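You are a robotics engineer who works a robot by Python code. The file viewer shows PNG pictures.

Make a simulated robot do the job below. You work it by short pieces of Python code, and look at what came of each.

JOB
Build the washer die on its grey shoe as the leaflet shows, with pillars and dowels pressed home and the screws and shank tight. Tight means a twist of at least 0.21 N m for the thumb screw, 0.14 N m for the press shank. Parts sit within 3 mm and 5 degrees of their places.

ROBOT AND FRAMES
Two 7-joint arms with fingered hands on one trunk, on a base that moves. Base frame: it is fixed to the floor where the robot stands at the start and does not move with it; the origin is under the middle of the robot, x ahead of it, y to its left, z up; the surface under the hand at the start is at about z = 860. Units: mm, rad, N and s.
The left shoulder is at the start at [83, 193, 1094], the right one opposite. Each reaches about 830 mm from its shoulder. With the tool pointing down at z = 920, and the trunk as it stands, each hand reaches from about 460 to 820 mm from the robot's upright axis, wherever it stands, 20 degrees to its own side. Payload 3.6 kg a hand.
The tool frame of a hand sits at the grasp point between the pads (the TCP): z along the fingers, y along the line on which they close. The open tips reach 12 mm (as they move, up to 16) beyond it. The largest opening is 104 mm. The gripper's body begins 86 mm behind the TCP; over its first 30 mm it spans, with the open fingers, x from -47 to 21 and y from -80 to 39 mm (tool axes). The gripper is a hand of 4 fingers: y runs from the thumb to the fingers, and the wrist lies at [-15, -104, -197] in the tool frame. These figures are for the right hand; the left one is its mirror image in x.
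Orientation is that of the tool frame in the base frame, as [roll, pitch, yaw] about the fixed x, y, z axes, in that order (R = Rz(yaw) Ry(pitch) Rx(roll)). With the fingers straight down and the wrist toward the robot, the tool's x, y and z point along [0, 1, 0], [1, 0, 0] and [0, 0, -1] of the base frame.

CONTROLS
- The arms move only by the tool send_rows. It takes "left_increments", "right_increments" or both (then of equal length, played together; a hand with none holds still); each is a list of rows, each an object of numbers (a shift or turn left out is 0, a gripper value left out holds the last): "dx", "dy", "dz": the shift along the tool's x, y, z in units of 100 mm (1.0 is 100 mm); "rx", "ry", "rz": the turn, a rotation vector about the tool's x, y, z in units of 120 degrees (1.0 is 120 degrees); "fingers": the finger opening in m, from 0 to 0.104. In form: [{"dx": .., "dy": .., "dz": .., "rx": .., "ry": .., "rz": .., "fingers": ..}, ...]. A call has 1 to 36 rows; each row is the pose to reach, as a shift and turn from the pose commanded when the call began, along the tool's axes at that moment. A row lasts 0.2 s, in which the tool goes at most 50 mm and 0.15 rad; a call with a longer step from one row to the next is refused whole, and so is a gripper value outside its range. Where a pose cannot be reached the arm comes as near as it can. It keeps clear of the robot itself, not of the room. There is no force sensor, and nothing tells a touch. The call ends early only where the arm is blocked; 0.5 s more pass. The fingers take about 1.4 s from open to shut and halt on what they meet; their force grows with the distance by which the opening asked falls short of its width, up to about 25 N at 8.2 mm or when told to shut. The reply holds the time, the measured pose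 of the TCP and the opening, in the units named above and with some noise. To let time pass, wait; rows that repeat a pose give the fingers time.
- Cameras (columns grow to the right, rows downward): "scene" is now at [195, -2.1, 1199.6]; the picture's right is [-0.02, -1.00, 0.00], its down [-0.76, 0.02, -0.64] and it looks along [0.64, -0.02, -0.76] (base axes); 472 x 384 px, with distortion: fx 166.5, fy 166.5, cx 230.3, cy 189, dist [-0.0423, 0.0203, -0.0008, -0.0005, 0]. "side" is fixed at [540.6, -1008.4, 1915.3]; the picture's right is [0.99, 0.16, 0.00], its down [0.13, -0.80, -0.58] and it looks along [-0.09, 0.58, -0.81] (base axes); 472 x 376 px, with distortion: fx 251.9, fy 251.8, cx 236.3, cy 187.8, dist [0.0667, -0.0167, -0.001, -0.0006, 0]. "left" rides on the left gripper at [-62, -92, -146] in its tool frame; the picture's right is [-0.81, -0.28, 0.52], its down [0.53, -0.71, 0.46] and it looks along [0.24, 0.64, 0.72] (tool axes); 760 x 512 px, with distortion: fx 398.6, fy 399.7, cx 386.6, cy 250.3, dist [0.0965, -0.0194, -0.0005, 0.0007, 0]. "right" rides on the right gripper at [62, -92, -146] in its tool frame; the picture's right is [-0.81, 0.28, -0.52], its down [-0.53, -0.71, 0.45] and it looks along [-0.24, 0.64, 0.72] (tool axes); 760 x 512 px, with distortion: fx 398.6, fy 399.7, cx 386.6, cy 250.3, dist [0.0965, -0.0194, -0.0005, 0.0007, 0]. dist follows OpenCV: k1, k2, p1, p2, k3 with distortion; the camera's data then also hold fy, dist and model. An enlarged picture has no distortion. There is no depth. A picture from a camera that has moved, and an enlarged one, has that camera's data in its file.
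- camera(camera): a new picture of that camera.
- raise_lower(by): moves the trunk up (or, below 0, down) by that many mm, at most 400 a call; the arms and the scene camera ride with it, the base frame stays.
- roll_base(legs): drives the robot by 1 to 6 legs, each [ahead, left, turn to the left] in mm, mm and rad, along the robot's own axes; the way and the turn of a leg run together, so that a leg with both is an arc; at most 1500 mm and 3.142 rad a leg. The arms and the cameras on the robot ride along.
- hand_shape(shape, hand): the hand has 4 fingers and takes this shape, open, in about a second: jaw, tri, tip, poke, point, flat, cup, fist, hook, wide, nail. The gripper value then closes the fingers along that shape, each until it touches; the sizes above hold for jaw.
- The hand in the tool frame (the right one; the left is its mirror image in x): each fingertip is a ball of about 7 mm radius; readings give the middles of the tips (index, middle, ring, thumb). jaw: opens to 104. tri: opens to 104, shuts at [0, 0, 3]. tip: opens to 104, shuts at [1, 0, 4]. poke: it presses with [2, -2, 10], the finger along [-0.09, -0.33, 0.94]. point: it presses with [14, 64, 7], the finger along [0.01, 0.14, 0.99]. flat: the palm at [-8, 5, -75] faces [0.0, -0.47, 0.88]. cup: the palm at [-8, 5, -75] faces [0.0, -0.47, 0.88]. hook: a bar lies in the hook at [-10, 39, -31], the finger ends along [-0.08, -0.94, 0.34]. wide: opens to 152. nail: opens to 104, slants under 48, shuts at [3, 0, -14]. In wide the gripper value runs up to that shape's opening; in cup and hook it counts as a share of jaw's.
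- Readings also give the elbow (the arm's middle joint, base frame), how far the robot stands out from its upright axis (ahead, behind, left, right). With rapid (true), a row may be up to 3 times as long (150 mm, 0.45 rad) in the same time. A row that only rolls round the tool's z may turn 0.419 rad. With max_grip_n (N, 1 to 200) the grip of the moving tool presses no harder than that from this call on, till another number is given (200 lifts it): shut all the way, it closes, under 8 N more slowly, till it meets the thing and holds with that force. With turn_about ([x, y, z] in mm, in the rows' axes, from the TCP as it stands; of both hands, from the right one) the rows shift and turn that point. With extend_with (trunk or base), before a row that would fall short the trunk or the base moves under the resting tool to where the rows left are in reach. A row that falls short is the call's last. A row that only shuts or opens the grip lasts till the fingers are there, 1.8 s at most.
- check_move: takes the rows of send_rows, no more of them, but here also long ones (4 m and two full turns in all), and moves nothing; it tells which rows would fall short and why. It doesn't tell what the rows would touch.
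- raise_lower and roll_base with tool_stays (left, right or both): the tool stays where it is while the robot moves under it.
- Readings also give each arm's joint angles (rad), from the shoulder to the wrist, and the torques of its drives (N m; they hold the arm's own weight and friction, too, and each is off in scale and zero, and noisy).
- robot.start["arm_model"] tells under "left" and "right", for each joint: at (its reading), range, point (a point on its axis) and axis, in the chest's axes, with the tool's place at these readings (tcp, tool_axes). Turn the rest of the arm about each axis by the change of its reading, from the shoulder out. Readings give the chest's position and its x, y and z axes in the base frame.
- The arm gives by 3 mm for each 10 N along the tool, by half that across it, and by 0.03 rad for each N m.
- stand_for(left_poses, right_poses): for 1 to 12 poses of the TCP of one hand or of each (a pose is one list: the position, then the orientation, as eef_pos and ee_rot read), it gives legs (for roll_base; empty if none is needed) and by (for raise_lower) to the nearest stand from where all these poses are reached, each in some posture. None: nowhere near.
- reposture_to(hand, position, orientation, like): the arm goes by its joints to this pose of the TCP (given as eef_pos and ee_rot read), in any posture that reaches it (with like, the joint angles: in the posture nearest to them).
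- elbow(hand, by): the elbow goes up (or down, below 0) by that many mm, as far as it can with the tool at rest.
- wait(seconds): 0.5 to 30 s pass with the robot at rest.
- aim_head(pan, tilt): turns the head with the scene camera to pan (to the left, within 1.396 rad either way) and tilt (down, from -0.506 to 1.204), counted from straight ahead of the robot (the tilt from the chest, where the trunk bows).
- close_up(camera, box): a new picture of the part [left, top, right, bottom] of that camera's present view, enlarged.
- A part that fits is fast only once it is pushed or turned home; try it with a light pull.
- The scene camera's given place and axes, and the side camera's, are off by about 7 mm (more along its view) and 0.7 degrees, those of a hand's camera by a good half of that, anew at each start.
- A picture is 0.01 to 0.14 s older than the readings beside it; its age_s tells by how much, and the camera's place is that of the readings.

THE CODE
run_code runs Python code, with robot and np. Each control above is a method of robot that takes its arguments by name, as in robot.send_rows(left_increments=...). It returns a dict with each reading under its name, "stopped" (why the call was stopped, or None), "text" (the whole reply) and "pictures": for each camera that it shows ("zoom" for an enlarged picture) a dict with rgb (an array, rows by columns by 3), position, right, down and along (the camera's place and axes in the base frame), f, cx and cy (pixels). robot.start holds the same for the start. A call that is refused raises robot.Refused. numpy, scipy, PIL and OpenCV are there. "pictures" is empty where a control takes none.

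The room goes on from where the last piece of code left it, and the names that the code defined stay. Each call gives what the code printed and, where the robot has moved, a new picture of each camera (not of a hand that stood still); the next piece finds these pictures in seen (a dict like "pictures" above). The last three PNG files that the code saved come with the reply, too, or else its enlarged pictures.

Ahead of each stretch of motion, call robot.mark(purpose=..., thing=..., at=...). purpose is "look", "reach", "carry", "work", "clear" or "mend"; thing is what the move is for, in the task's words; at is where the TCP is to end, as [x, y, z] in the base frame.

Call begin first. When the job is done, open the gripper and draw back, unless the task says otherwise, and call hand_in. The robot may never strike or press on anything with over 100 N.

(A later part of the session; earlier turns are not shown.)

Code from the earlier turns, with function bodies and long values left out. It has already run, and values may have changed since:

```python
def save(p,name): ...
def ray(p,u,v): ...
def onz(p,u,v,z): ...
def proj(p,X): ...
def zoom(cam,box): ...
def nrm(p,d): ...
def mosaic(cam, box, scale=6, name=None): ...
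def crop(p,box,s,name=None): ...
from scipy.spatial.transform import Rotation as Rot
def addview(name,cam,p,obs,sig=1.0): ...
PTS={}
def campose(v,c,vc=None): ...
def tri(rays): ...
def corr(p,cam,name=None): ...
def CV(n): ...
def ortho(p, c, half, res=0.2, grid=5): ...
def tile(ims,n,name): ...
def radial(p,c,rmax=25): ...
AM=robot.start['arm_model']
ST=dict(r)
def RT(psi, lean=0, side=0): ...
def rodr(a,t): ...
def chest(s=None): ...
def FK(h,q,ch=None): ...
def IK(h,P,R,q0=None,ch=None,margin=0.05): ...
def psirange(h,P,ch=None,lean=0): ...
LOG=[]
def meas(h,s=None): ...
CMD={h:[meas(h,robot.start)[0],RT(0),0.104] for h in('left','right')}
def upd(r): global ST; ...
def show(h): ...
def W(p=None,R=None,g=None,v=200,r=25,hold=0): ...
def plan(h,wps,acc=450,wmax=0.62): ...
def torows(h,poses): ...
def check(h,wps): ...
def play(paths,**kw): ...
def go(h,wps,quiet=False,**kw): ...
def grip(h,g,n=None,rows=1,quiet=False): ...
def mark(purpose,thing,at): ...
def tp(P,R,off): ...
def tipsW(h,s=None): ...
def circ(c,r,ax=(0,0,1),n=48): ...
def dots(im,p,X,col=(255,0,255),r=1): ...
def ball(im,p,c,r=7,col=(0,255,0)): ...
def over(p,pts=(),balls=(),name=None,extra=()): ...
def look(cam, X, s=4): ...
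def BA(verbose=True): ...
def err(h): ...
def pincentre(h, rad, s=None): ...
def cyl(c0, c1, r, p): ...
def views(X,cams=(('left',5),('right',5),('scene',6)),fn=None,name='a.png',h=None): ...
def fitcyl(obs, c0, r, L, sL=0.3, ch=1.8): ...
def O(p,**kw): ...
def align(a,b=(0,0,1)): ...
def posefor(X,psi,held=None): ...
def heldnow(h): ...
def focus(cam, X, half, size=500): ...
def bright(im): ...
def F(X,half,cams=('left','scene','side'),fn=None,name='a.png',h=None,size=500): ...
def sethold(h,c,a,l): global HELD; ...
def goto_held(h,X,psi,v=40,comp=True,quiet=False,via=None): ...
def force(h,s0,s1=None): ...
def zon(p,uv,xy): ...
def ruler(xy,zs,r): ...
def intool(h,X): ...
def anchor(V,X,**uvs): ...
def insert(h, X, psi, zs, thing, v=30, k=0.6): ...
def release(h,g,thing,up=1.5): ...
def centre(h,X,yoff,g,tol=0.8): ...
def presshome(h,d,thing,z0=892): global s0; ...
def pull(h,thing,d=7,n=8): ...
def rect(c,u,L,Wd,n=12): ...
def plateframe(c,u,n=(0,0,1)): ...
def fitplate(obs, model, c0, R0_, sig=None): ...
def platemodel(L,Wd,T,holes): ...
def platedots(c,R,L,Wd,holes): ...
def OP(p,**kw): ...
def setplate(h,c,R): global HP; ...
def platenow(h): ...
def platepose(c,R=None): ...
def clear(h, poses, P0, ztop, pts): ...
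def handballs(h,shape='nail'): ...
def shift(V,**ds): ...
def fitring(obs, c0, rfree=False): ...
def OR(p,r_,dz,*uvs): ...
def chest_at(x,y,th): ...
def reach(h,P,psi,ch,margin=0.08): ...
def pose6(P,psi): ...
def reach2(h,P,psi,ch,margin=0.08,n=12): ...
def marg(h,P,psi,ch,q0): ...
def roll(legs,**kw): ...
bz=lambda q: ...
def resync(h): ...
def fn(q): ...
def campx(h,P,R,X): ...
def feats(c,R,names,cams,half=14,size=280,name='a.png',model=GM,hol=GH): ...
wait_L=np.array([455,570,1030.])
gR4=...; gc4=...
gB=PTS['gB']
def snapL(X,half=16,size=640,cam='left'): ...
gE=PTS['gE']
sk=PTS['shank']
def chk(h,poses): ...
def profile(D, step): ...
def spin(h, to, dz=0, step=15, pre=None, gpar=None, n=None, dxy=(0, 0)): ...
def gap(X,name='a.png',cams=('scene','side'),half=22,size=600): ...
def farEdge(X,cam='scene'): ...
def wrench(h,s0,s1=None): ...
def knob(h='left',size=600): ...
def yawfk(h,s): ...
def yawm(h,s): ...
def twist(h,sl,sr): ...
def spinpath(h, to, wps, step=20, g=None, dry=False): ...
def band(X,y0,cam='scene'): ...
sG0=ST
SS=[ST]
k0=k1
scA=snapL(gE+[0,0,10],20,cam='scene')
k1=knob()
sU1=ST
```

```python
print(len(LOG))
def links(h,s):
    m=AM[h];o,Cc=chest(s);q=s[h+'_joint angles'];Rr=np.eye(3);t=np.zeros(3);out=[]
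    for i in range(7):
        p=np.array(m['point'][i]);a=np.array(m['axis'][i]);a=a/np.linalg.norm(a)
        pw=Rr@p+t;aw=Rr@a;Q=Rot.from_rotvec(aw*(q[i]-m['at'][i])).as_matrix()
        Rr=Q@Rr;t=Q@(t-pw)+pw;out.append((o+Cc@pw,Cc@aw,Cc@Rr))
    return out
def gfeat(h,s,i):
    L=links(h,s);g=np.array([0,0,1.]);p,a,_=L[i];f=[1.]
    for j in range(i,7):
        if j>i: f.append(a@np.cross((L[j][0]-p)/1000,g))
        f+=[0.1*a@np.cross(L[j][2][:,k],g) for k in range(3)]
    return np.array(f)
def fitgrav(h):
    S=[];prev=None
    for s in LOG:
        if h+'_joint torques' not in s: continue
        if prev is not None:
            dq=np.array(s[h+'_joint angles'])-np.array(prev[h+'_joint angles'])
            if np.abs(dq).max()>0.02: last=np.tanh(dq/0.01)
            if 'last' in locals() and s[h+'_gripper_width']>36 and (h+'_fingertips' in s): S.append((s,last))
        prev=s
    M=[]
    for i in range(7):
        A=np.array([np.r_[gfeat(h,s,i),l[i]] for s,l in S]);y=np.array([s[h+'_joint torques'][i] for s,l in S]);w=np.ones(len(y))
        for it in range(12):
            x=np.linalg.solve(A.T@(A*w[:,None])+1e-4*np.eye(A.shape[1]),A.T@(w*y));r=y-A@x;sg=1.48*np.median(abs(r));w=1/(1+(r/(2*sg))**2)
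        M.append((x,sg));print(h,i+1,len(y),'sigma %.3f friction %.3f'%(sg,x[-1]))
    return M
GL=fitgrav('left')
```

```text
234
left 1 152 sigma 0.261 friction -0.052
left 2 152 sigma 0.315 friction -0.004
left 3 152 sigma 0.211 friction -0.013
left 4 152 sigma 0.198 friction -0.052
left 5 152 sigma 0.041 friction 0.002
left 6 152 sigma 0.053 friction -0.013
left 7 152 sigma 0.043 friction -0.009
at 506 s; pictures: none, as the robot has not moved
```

```python
GRAV={'left':GL}
def tw(h,states,axis=None,quiet=False):
    states=states if isinstance(states,list) else [states];M=GRAV[h];s=states[0]
    P,R,J,pts=FK(h,s[h+'_joint angles'],chest(s));A=np.vstack([R.T@J[:3]/1000,R.T@J[3:]]).T
    dt=np.mean([[s_[h+'_joint torques'][i]-np.r_[gfeat(h,s_,i),0]@M[i][0] for i in range(7)] for s_ in states],0)
    sg=np.array([m[1] for m in M])*np.sqrt(1/len(states)+0.15);pr=np.array([10,10,10,0.2,0.1,1.0])
    C=np.linalg.inv(A.T@(A/sg[:,None]**2)+np.diag(1/pr**2));x=C@A.T@(dt/sg**2)
    Mz=x[5]
    if axis is not None:
        Pm,Rm=meas(h,s);d=Rm.T@(Pm-np.array([axis[0],axis[1],Pm[2]]))/1000;Mz+=d[0]*x[1]-d[1]*x[0]
    if not quiet: print('t %.1f psi %.0f w %.1f'%(s['t'],yawm(h,s),s[h+'_gripper_width']),'F',np.round(x[:3],1).tolist(),'M',np.round(x[3:],2).tolist(),'twist %.2f +- %.2f'%(Mz,np.sqrt(C[5,5])),'thumb',s[h+'_fingertips'][3])
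    return Mz
for s in LOG:
    if 'left_joint torques' in s and (423<s['t']<434 or s['t']>489): tw('left',s,gB if s['t']<440 else gE)
```

```text
t 423.4 psi 110 w 42.1 F [0.6, -1.0, -0.5] M [-0.08, 0.04, -0.09] twist -0.09 +- 0.07 thumb [-0.2, -29.1, 3.5]
t 424.7 psi 110 w 23.3 F [0.1, -0.4, 0.4] M [-0.03, -0.02, -0.05] twist -0.05 +- 0.07 thumb [-0.7, -20.3, 3.3]
t 427.5 psi -27 w 14.1 F [1.3, 2.6, 0.4] M [-0.05, -0.1, 0.1] twist 0.11 +- 0.08 thumb [-3.1, -14.5, 2.6]
t 429.2 psi -65 w 13.0 F [-0.5, 2.8, -0.3] M [-0.03, -0.05, 0.22] twist 0.23 +- 0.08 thumb [-3.1, -14.5, 2.6]
t 430.7 psi -102 w 12.9 F [-1.3, 2.3, -0.4] M [0.09, -0.08, 0.43] twist 0.43 +- 0.07 thumb [-5.8, -12.8, 1.9]
t 431.6 psi -109 w 12.9 F [-2.5, 2.9, 1.1] M [-0.12, -0.02, 0.37] twist 0.37 +- 0.07 thumb [-2.8, -13.8, 1.8]
t 433.1 psi -110 w 42.8 F [-0.2, 0.6, -0.9] M [0.21, 0.01, 0.02] twist 0.02 +- 0.07 thumb [-0.8, -28.9, 2.5]
t 489.8 psi 113 w 42.0 F [0.1, 1.4, -0.9] M [0.27, -0.03, 0.12] twist 0.12 +- 0.07 thumb [-0.3, -29.4, 3.5]
t 491.1 psi 113 w 20.3 F [0.1, -0.7, -0.0] M [-0.01, 0.07, -0.11] twist -0.11 +- 0.07 thumb [0.0, -20.4, 3.0]
t 494.8 psi -82 w 17.3 F [0.2, 0.4, -0.5] M [0.17, 0.04, -0.02] twist -0.02 +- 0.07 thumb [0.3, -18.7, 3.6]
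t 495.7 psi -89 w 16.5 F [-1.7, -1.4, -1.4] M [-0.0, -0.02, 0.15] twist 0.16 +- 0.07 thumb [-1.1, -18.9, 2.7]
t 498.9 psi -10 w 43.1 F [0.5, -0.3, 0.0] M [-0.07, -0.03, 0.0] twist 0.00 +- 0.07 thumb [0.0, -28.8, 3.1]
t 500.4 psi -10 w 21.9 F [-0.0, 2.2, -0.2] M [0.01, -0.06, 0.0] twist 0.00 +- 0.07 thumb [-1.6, -18.9, 3.2]
t 502.3 psi -47 w 18.2 F [-3.8, 2.4, -0.1] M [0.05, -0.13, 0.31] twist 0.31 +- 0.08 thumb [-5.2, -18.6, 2.9]
t 503.6 psi -57 w 15.6 F [-5.3, -9.9, -1.8] M [-0.07, -0.14, 0.16] twist 0.15 +- 0.08 thumb [11.7, 3.3, -5.9]
t 505.0 psi -57 w 45.2 F [0.6, -0.2, -0.7] M [0.08, -0.08, 0.08] twist 0.08 +- 0.08 thumb [0.0, -31.3, 3.3]
t 506.4 psi -22 w 43.8 F [-0.0, 0.1, 0.3] M [0.06, 0.08, -0.06] twist -0.06 +- 0.07 thumb [0.2, -28.5, 2.6]
at 506 s; pictures: none, as the robot has not moved
```

```python
mark('work','thumb screw',CMD['left'][0])
P0,R0=CMD['left'][0].copy(),CMD['left'][1]
play({'left':[(P0+[-1.4,0.3,0],R0,0.034)]})
grip('left',0.008,25);tw('left',ST,gE)
scA=snapL(gE+[0,0,10],20,cam='scene')
spin('left',-40,step=6);show('left');tw('left',ST,gE);SS=[ST]
tile([scA,snapL(gE+[0,0,10],20,cam='scene')],2,'b.png')
```

```text
left t 507.9 pos [494.1 238.3 991.6] err [ 1.1 -0.5 -0.9] roterr(deg) [0.26, 0.18, 0.01] w 21.4 stopped None
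  tips [[-9.4, 16.6, 4.2], [9.0, 17.0, 3.3], [24.5, -7.1, -57.3], [0.2, -18.1, 3.5]] q [2.59, 0.817, -1.696, 2.182, 1.435, -1.126, 0.897] tq [11.44, -1.59, 6.45, -2.49, -0.75, 0.85, -0.06]
t 507.9 psi -22 w 21.4 F [-0.1, 3.1, 0.7] M [0.14, -0.12, 0.09] twist 0.09 +- 0.07 thumb [0.2, -18.1, 3.5]
left t 509.4 pos [494.2 240.  992. ] err [ 1.2  1.2 -0.5] roterr(deg) [0.09, 0.11, 0.71] w 17.9 stopped None
  tips [[-7.7, 17.8, 4.4], [9.4, 14.3, 2.5], [25.6, -5.5, -65.7], [-5.9, -18.4, 3.7]] q [2.515, 0.862, -1.641, 2.1, 1.62, -1.037, 0.44] tq [11.27, -3.1, 7.03, -0.62, 0.61, 1.3, -0.13]
t 509.4 psi -39 w 17.9 F [-3.7, 1.3, 0.1] M [0.11, -0.23, 0.38] twist 0.37 +- 0.08 thumb [-5.9, -18.4, 3.7]
at 509 s; pictures: scene, left, side, b.png
```

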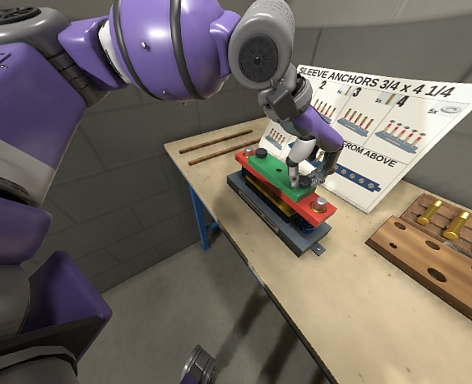

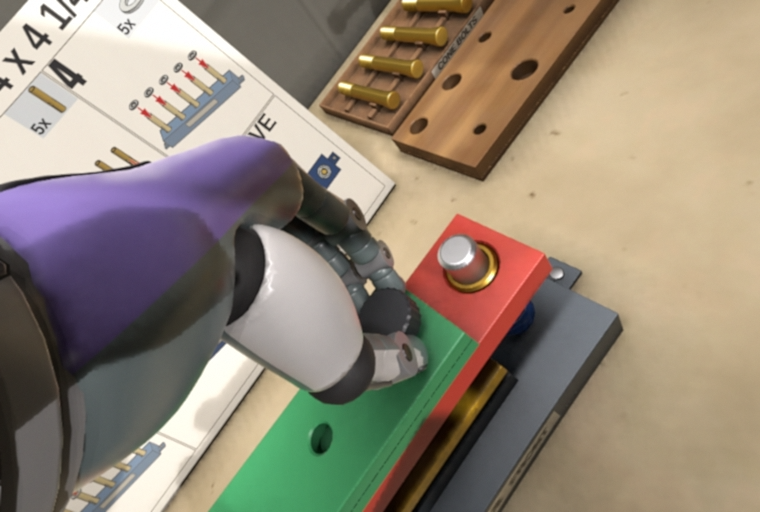

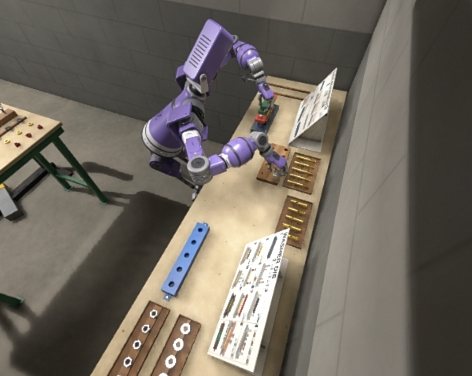

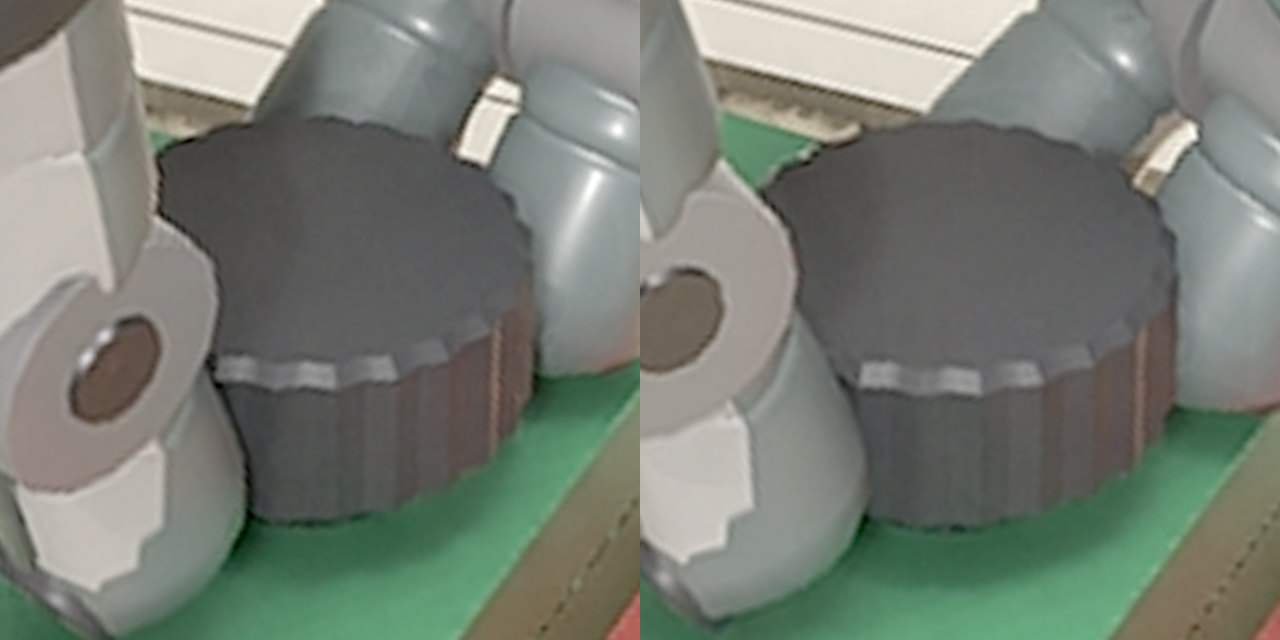

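```python
mark('clear','thumb screw',wait_L)
grip('left',0.042,quiet=True);tw('left',ST,gE);print('spring-back',yawfk('left',SS[0])-yawfk('left',ST))
P0=CMD['left'][0].copy()
wait_L=np.array([455,555,1040.])
wl=[W(P0+[0,0,45],v=130,r=25),W((478,400,1048),RT(-43,5),v=210,r=60),W(wait_L,RT(-48,14),v=200)]
go('left',wl)
Qg=feats(gc4,gR4,['M','FL','FR','BR','FRb'],['scene','side','left'])
q=F(sk-[0,0,15],35,('right','side'),name='b.png',size=600,h='right',fn=lambda q:[circ(sk,11.5),circ(sk-[0,0,39.4],12.5)])
```

```text
t 511.0 psi -40 w 41.0 F [0.2, -0.2, 0.7] M [-0.16, -0.07, 0.01] twist 0.01 +- 0.08 thumb [0.0, -29.0, 2.6]
spring-back 0.5006903871027717
left t 513.7 pos [ 454.1  557.6 1040.4] err [-0.9  2.6  0.4] roterr(deg) [-0.16, 0.16, 0.17] w 41.0 stopped None
  tips [[-7.1, 27.9, 3.7], [8.6, 27.5, 3.2], [24.8, -7.1, -54.3], [0.0, -29.0, 2.6]] q [2.389, 1.44, -1.45, 1.487, 2.283, -1.377, -0.901] tq [7.92, -3.22, 6.48, -0.29, 0.73, 0.47, -0.12]
at 514 s; pictures: scene, left, side, a.png, b.png
```

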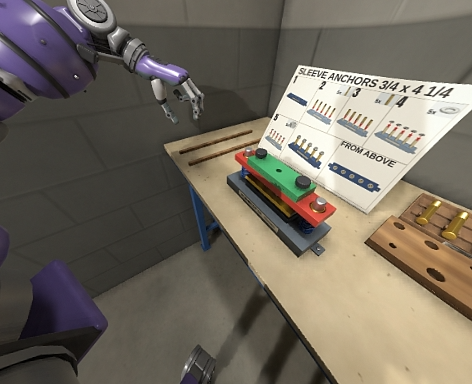

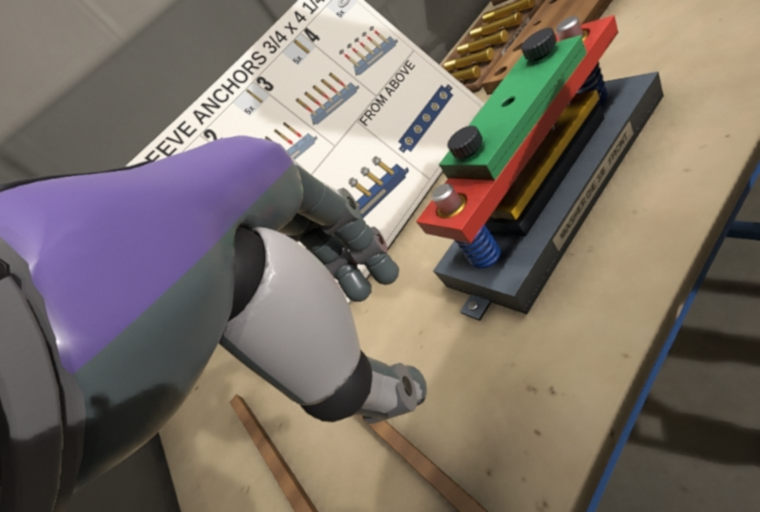

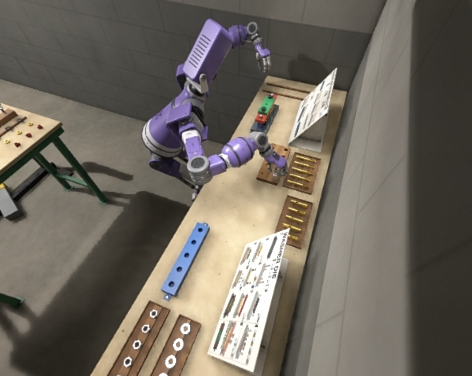

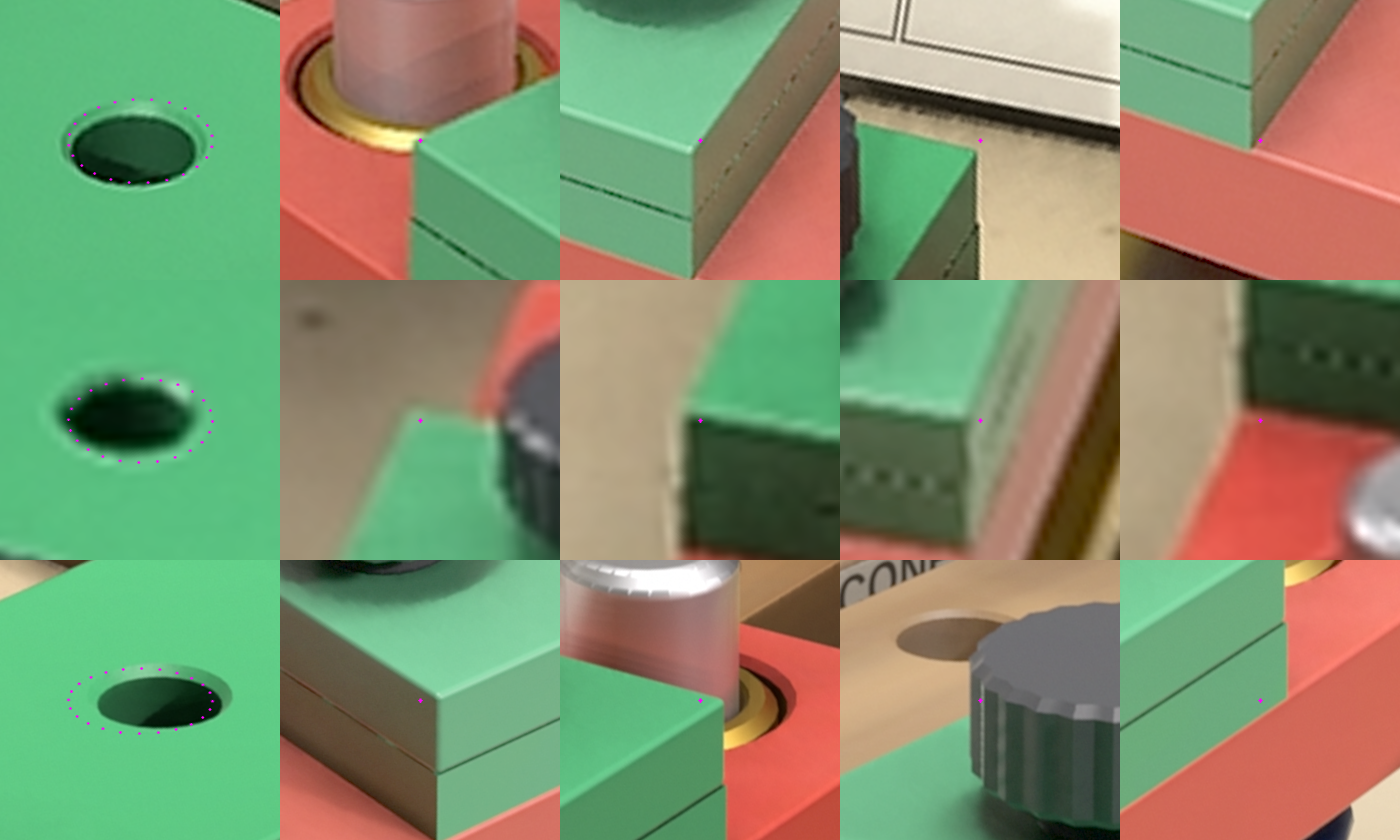

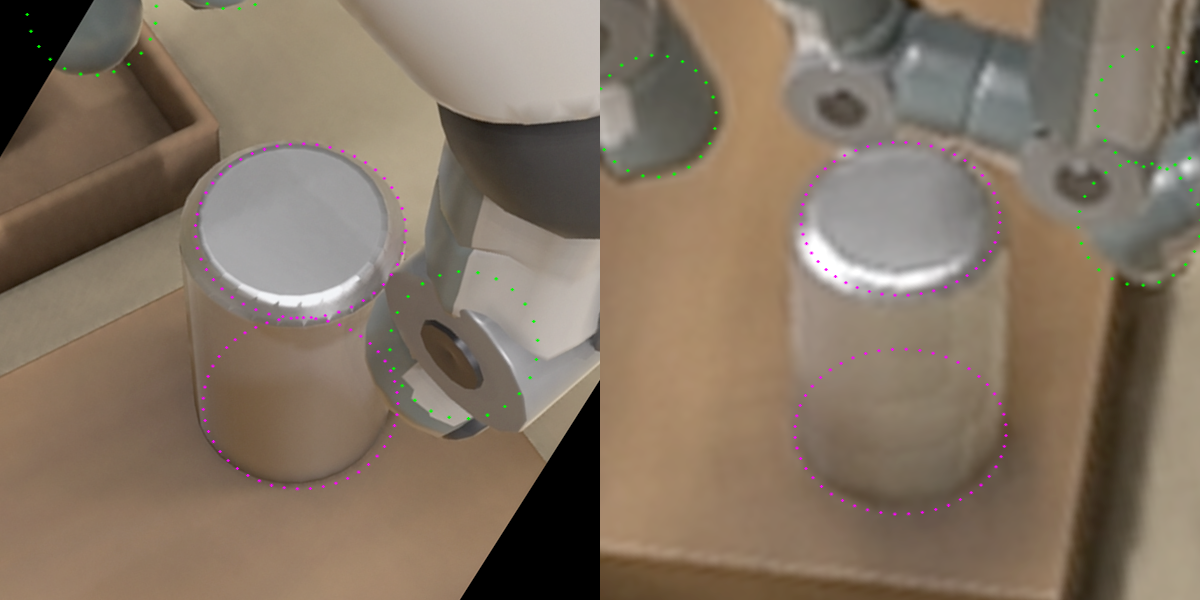

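```python
PTS['gC']=gC=np.array([506.7,299.0,980.3])
mark('reach','press shank',[602.5,-179,914])
go('right',[W((603.5,-177.0,913.5),g=0.036,v=60)])
if np.linalg.norm(meas('right')[0][:2]-[602.4,-179])<2.6: grip('right',0.008,9)
print(pincentre('right',12.5))
q=F(sk-[0,0,15],35,('right','side'),name='b.png',size=500,h='right',fn=lambda q:[circ(sk,11.5),circ(sk-[0,0,39.4],12.5)])
```

```text
right t 514.7 pos [ 602.1 -179.2  915.2] err [-1.4 -2.2  1.7] roterr(deg) [-0.23, 0.01, 0.04] w 34.8 stopped None
  tips [[8.5, 24.6, 2.9], [-9.9, 24.1, 4.3], [-24.8, -6.4, -55.6], [-0.4, -22.9, 2.8]] q [2.503, 1.438, -1.861, 2.086, -2.065, 1.26, -2.066] tq [9.54, -3.42, 7.07, -0.32, -0.56, -0.4, 0.13]
right t 515.8 pos [ 603.  -178.7  914.6] err [-0.5 -1.7  1.1] roterr(deg) [-0.23, 0.01, 0.04] w 21.7 stopped None
  tips [[8.7, 17.0, 2.4], [-8.1, 17.5, 4.0], [-24.9, -7.1, -59.3], [-0.7, -16.3, 2.2]] q [2.501, 1.436, -1.862, 2.084, -2.065, 1.26, -2.065] tq [9.36, -3.6, 7.7, -0.53, -0.72, -0.54, 0.15]
[-0.2  1.5 17.8]
at 516 s; pictures: scene, right, side, b.png
```

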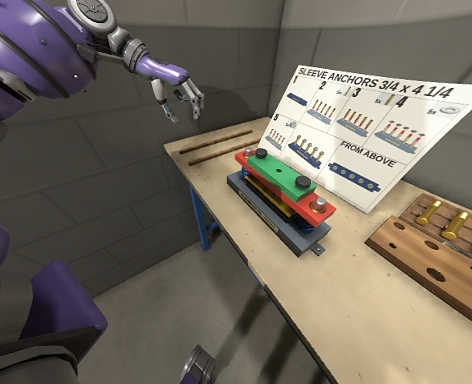

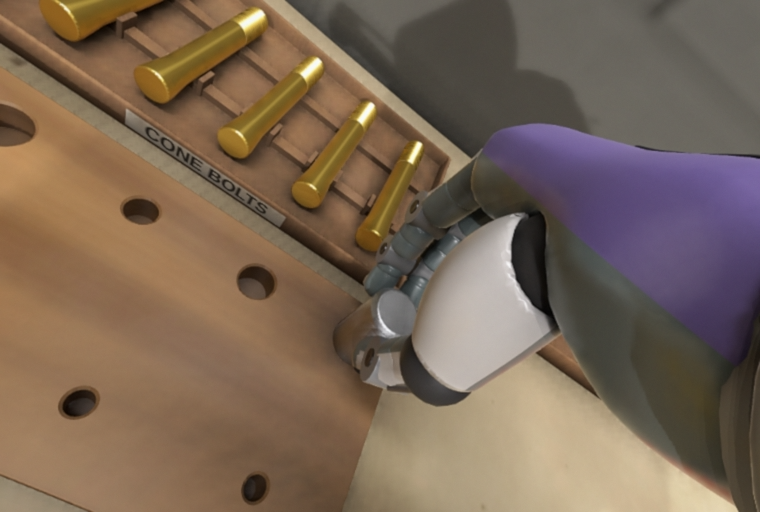

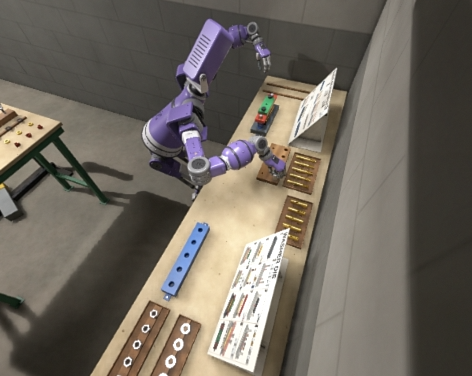

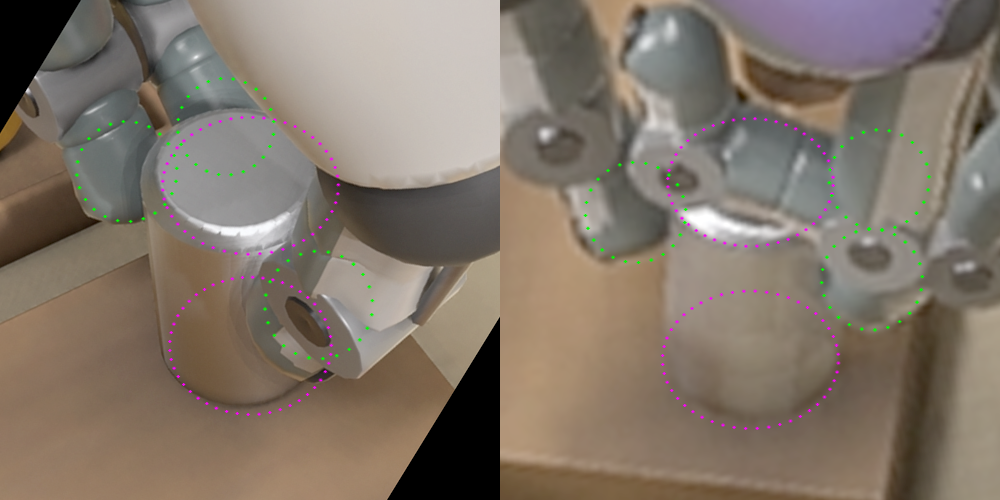

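```python
HELD=dict(b=np.array([0.0,0.8,33.1]),a=np.array([0,0,1.]),L=39.4)
P0=CMD['right'][0].copy()
Pp,Rp=posefor([gC[0],gC[1],998],55);Pp=Pp+[0.8,2.3,0]
wps=[W(P0+[0,0,22],v=60,r=5),W(P0+[-3,8,85],v=160,r=30),W((555,90,1075),RT(25),v=220,r=60),W(Pp+[0,0,45],Rp,v=200,r=22),W(Pp,v=70)]
check('right',wps)
mark('carry','press shank',[gC[0],gC[1],1019])
go('right',wps)
top,a,b=heldnow('right');print(top,a,b)
out=F(np.array([gC[0],gC[1],1003.]),36,('left','scene','side','right'),name='a.png',size=500,fn=lambda q:[circ(gC,7.2),circ(b,12.5,a,32)])
out=F(np.array([gC[0],gC[1],989.]),18,('left','scene','side','right'),name='b.png',size=500)
for c,q in out.items(): print(c, round(np.degrees(np.arctan2(q['right'][1],q['right'][0]))),round(np.degrees(np.arcsin(-q['along'][2]))))
```

```text
20 rows: every row is in reach
right fingertips at the last pose, as now bent (base frame): [[508.0, 317.0, 1028.0], [522.0, 307.0, 1027.0], [522.0, 278.0, 1091.0], [496.0, 284.0, 1029.0]]
right t 520.2 pos [ 506.9  298.5 1031.7] err [-0.1 -2.1  0.6] roterr(deg) [-0.41, 0.08, -0.16] w 19.3 stopped None
  tips [[9.5, 16.1, 4.1], [-9.2, 17.0, 3.9], [-24.3, -3.3, -66.0], [-1.1, -17.1, 3.3]] q [2.478, 0.274, -1.496, 1.719, -1.662, 1.197, -2.386] tq [16.21, 1.0, 7.91, -1.72, -0.57, -0.71, 0.17]
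[ 507.4  299.2 1038. ] [-0. -0. -1.] [507.3 298.9 998.6]
left -149 26
scene -66 34
side 1 35
right -68 59
at 520 s; pictures: scene, right, side, a.png, b.png
```

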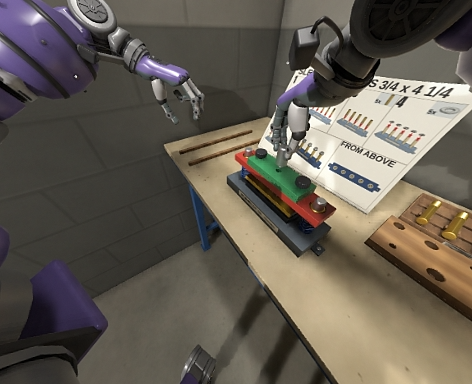

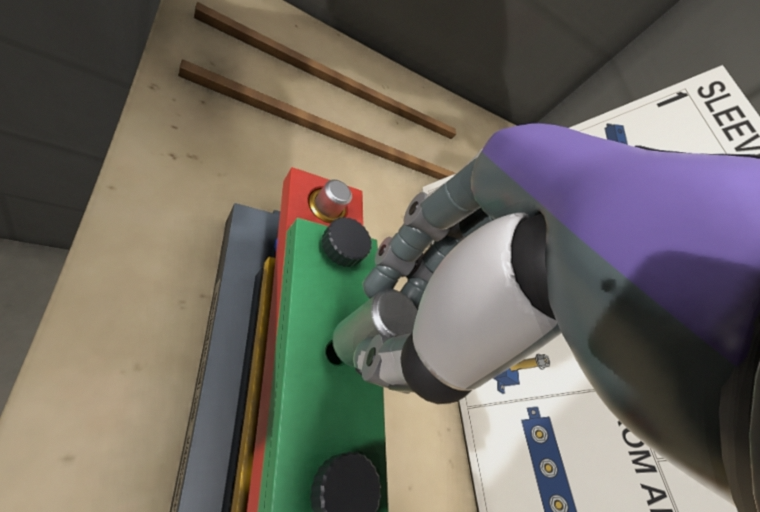

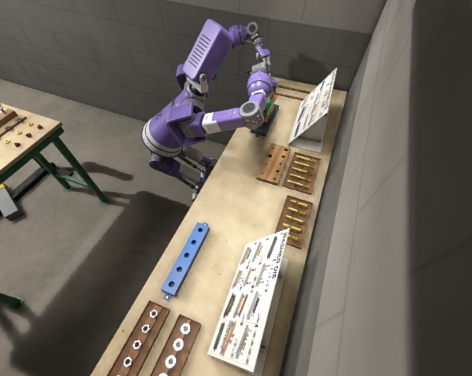

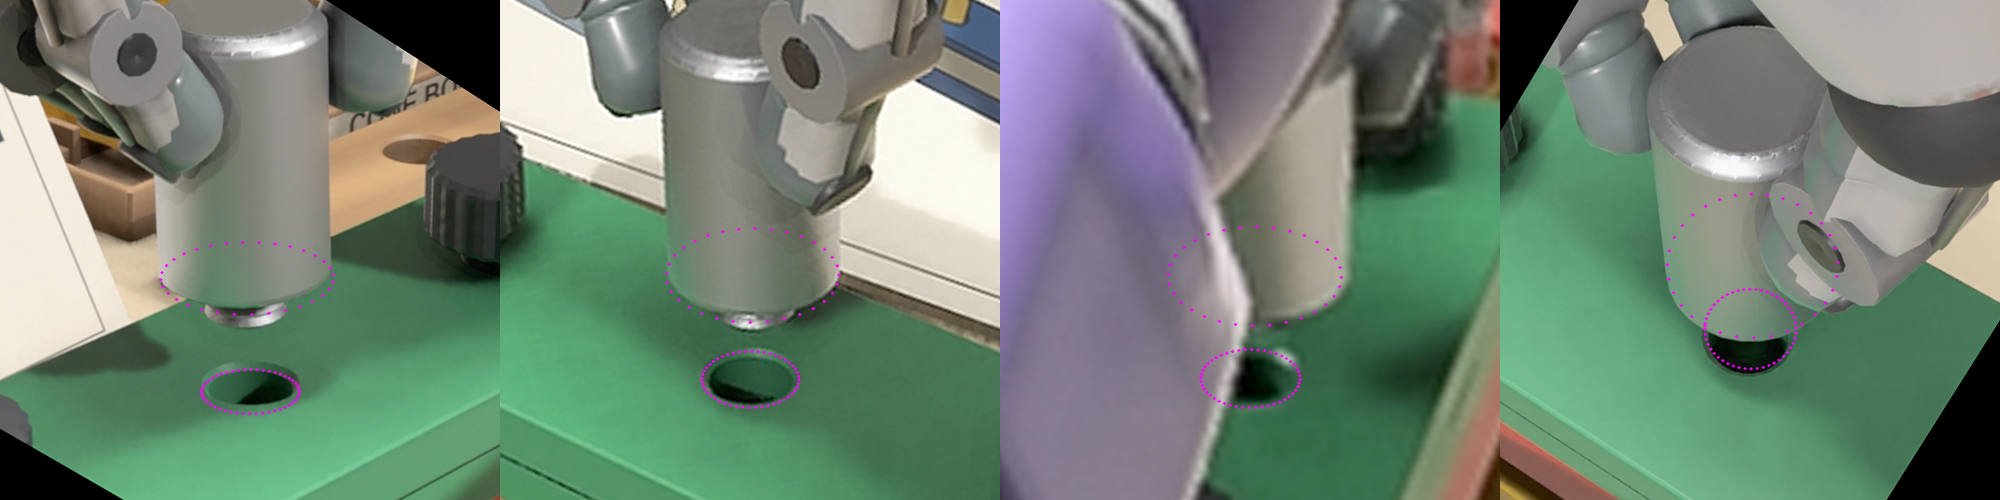

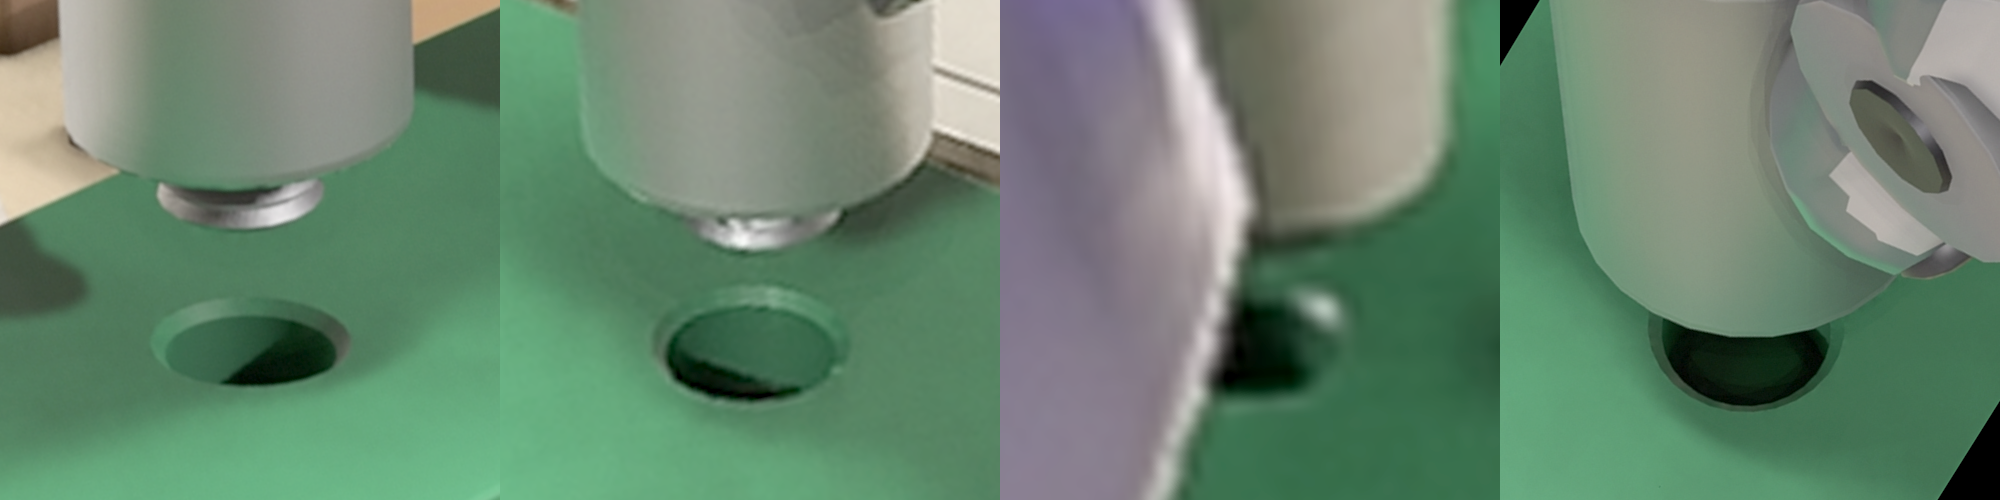

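```python
P0,R0=CMD['right'][0].copy(),CMD['right'][1].copy()
dl=np.array([np.cos(np.radians(72)),np.sin(np.radians(72)),0])
Q=Rot.from_rotvec(np.cross([0,0,1],-dl)*np.radians(0.9)).as_matrix()
piv=P0-[0,0,39.6];P1=piv+Q@(P0-piv)+[-0.6,0.15,-9.8]
go('right',[W(P1,Q@R0,v=25)])
out=F(np.array([gC[0],gC[1],986.]),16,('left','scene','side','right'),name='b.png',size=500)
```

```text
right t 521.0 pos [ 505.6  298.3 1021.3] err [-0.6 -1.9  0. ] roterr(deg) [-0.26, -0.14, 0.36] w 18.7 stopped None
  tips [[9.6, 15.9, 4.5], [-9.2, 17.0, 3.9], [-24.3, -3.3, -66.0], [-1.1, -17.1, 3.3]] q [2.457, 0.291, -1.504, 1.752, -1.696, 1.169, -2.37] tq [16.79, 2.1, 7.84, -2.65, -0.58, -0.64, 0.11]
at 521 s; pictures: scene, right, side, b.png
```

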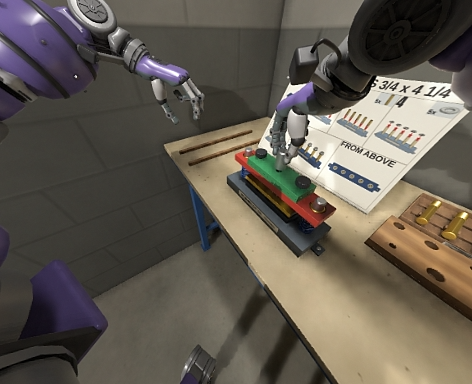

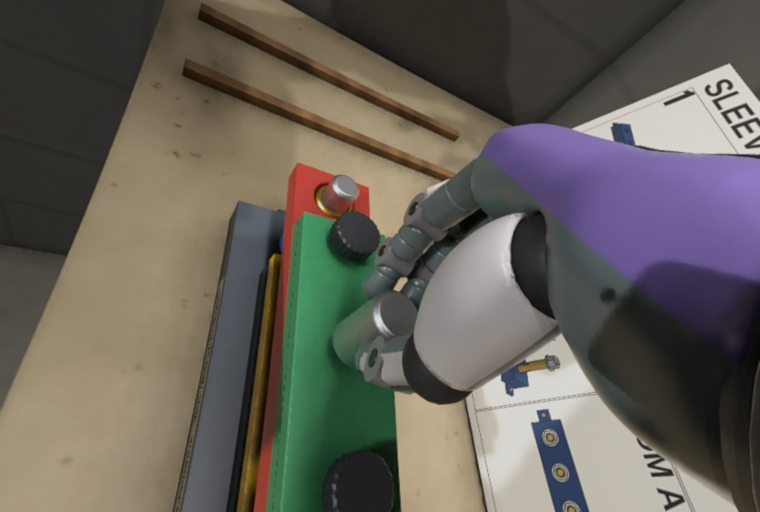

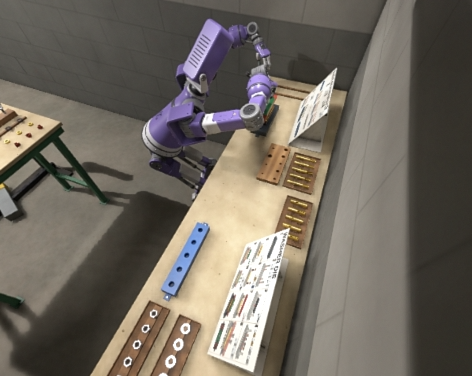

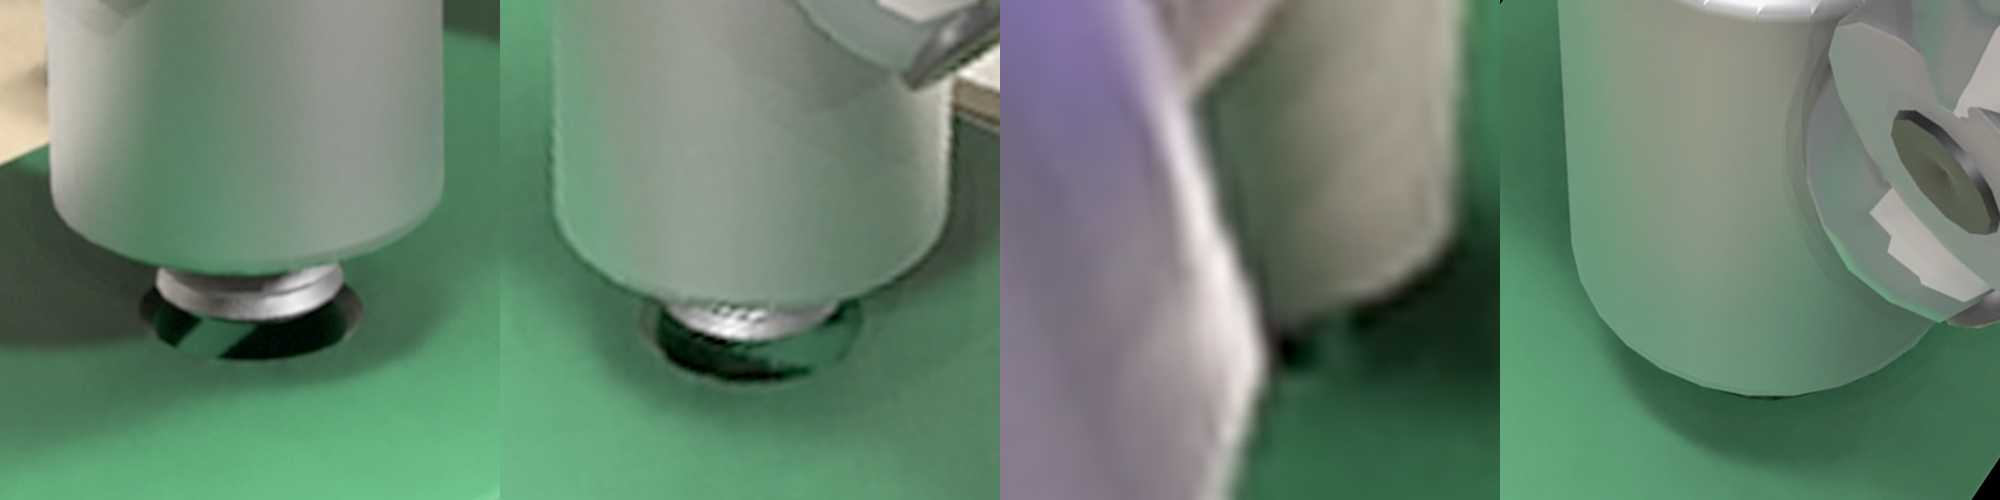

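```python
P0=CMD['right'][0].copy();s0=ST
go('right',[W(P0+[0,0,-5.2],v=10)]);print(force('right',s0))
out=F(np.array([gC[0],gC[1],986.]),16,('left','scene'),name='b.png',size=640)
```

```text
right t 521.8 pos [ 505.1  297.8 1018.9] err [-1.1 -2.4  2.8] roterr(deg) [-0.2, -0.04, 0.19] w 19.2 stopped None
  tips [[9.7, 15.2, 3.0], [-9.2, 15.3, 3.7], [-24.3, -3.3, -66.0], [-1.1, -17.1, 3.3]] q [2.454, 0.291, -1.506, 1.759, -1.705, 1.166, -2.36] tq [13.82, -0.13, 5.95, -0.94, -0.06, -0.64, 0.24]
[-2.4  2.6 -6.7]
at 522 s; pictures: scene, side, b.png
```

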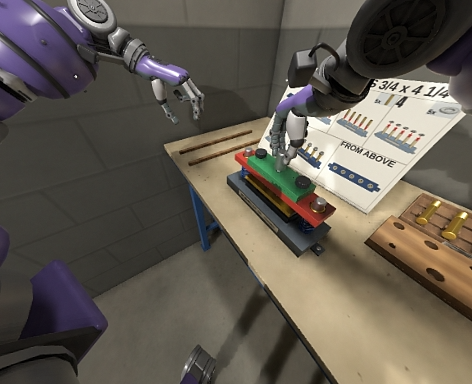

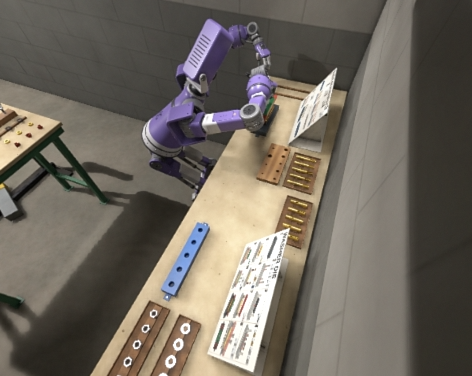

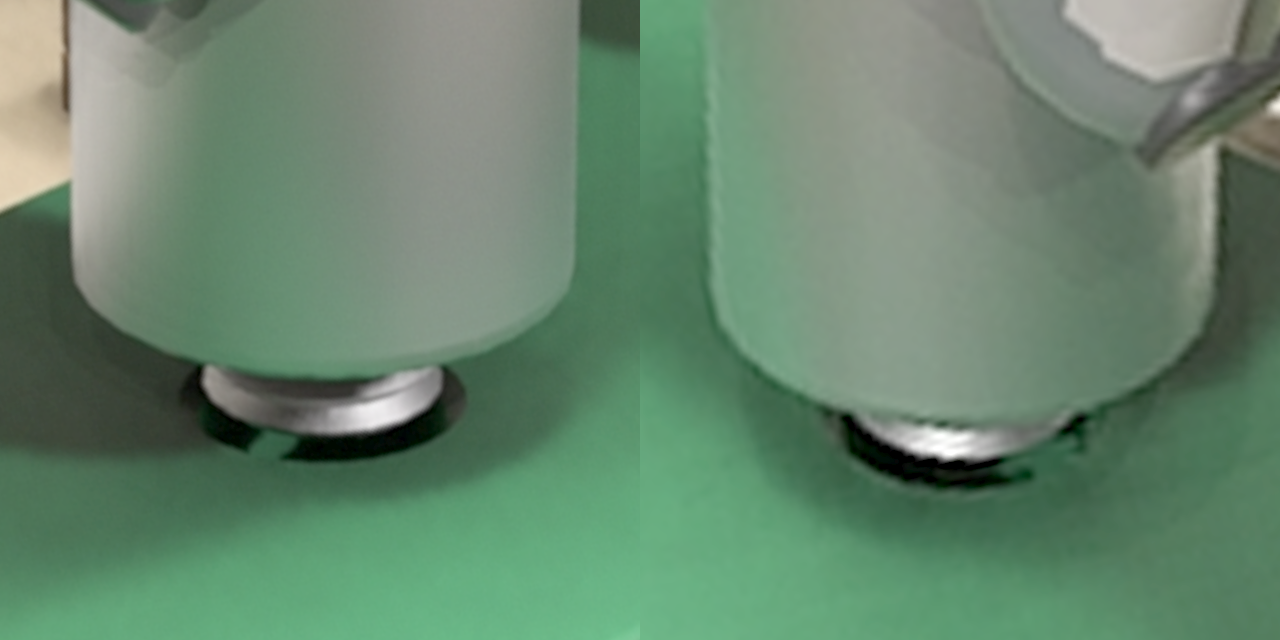

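```python
imA=snapL(gC+[0,0,6]);imA2=snapL(gC+[0,0,6],cam='scene')
P0,R0=CMD['right'][0].copy(),CMD['right'][1].copy()
R1=Rot.from_euler('z',-95,degrees=True).as_matrix()@R0
w=[W(P0+[0.6,0.3,0.2],R1,v=200)]
check('right',w)
mark('work','press shank',P0)
go('right',w,max_grip_n=12)
print(force('right',s0))
tile([imA,snapL(gC+[0,0,6]),imA2,snapL(gC+[0,0,6],cam='scene')],2,'a.png')
```

```text
15 rows: every row is in reach
right fingertips at the last pose, as now bent (base frame): [[523.0, 295.0, 1014.0], [512.0, 281.0, 1013.0], [486.0, 282.0, 1081.0], [492.0, 308.0, 1013.0]]
right t 525.2 pos [ 506.5  300.4 1017.7] err [-0.3 -0.1  1.4] roterr(deg) [-0.06, -0.29, 0.02] w 19.9 stopped None
  tips [[9.7, 15.2, 3.0], [-9.2, 15.3, 3.7], [-24.3, -3.3, -66.0], [0.3, -15.9, 1.6]] q [2.621, -0.223, -1.689, 1.271, -1.576, 1.944, -0.895] tq [13.09, 3.46, 4.53, -1.8, 0.19, 0.53, 0.04]
[ 1.  -7.8 -8.8]
at 525 s; pictures: scene, right, side, a.png
```

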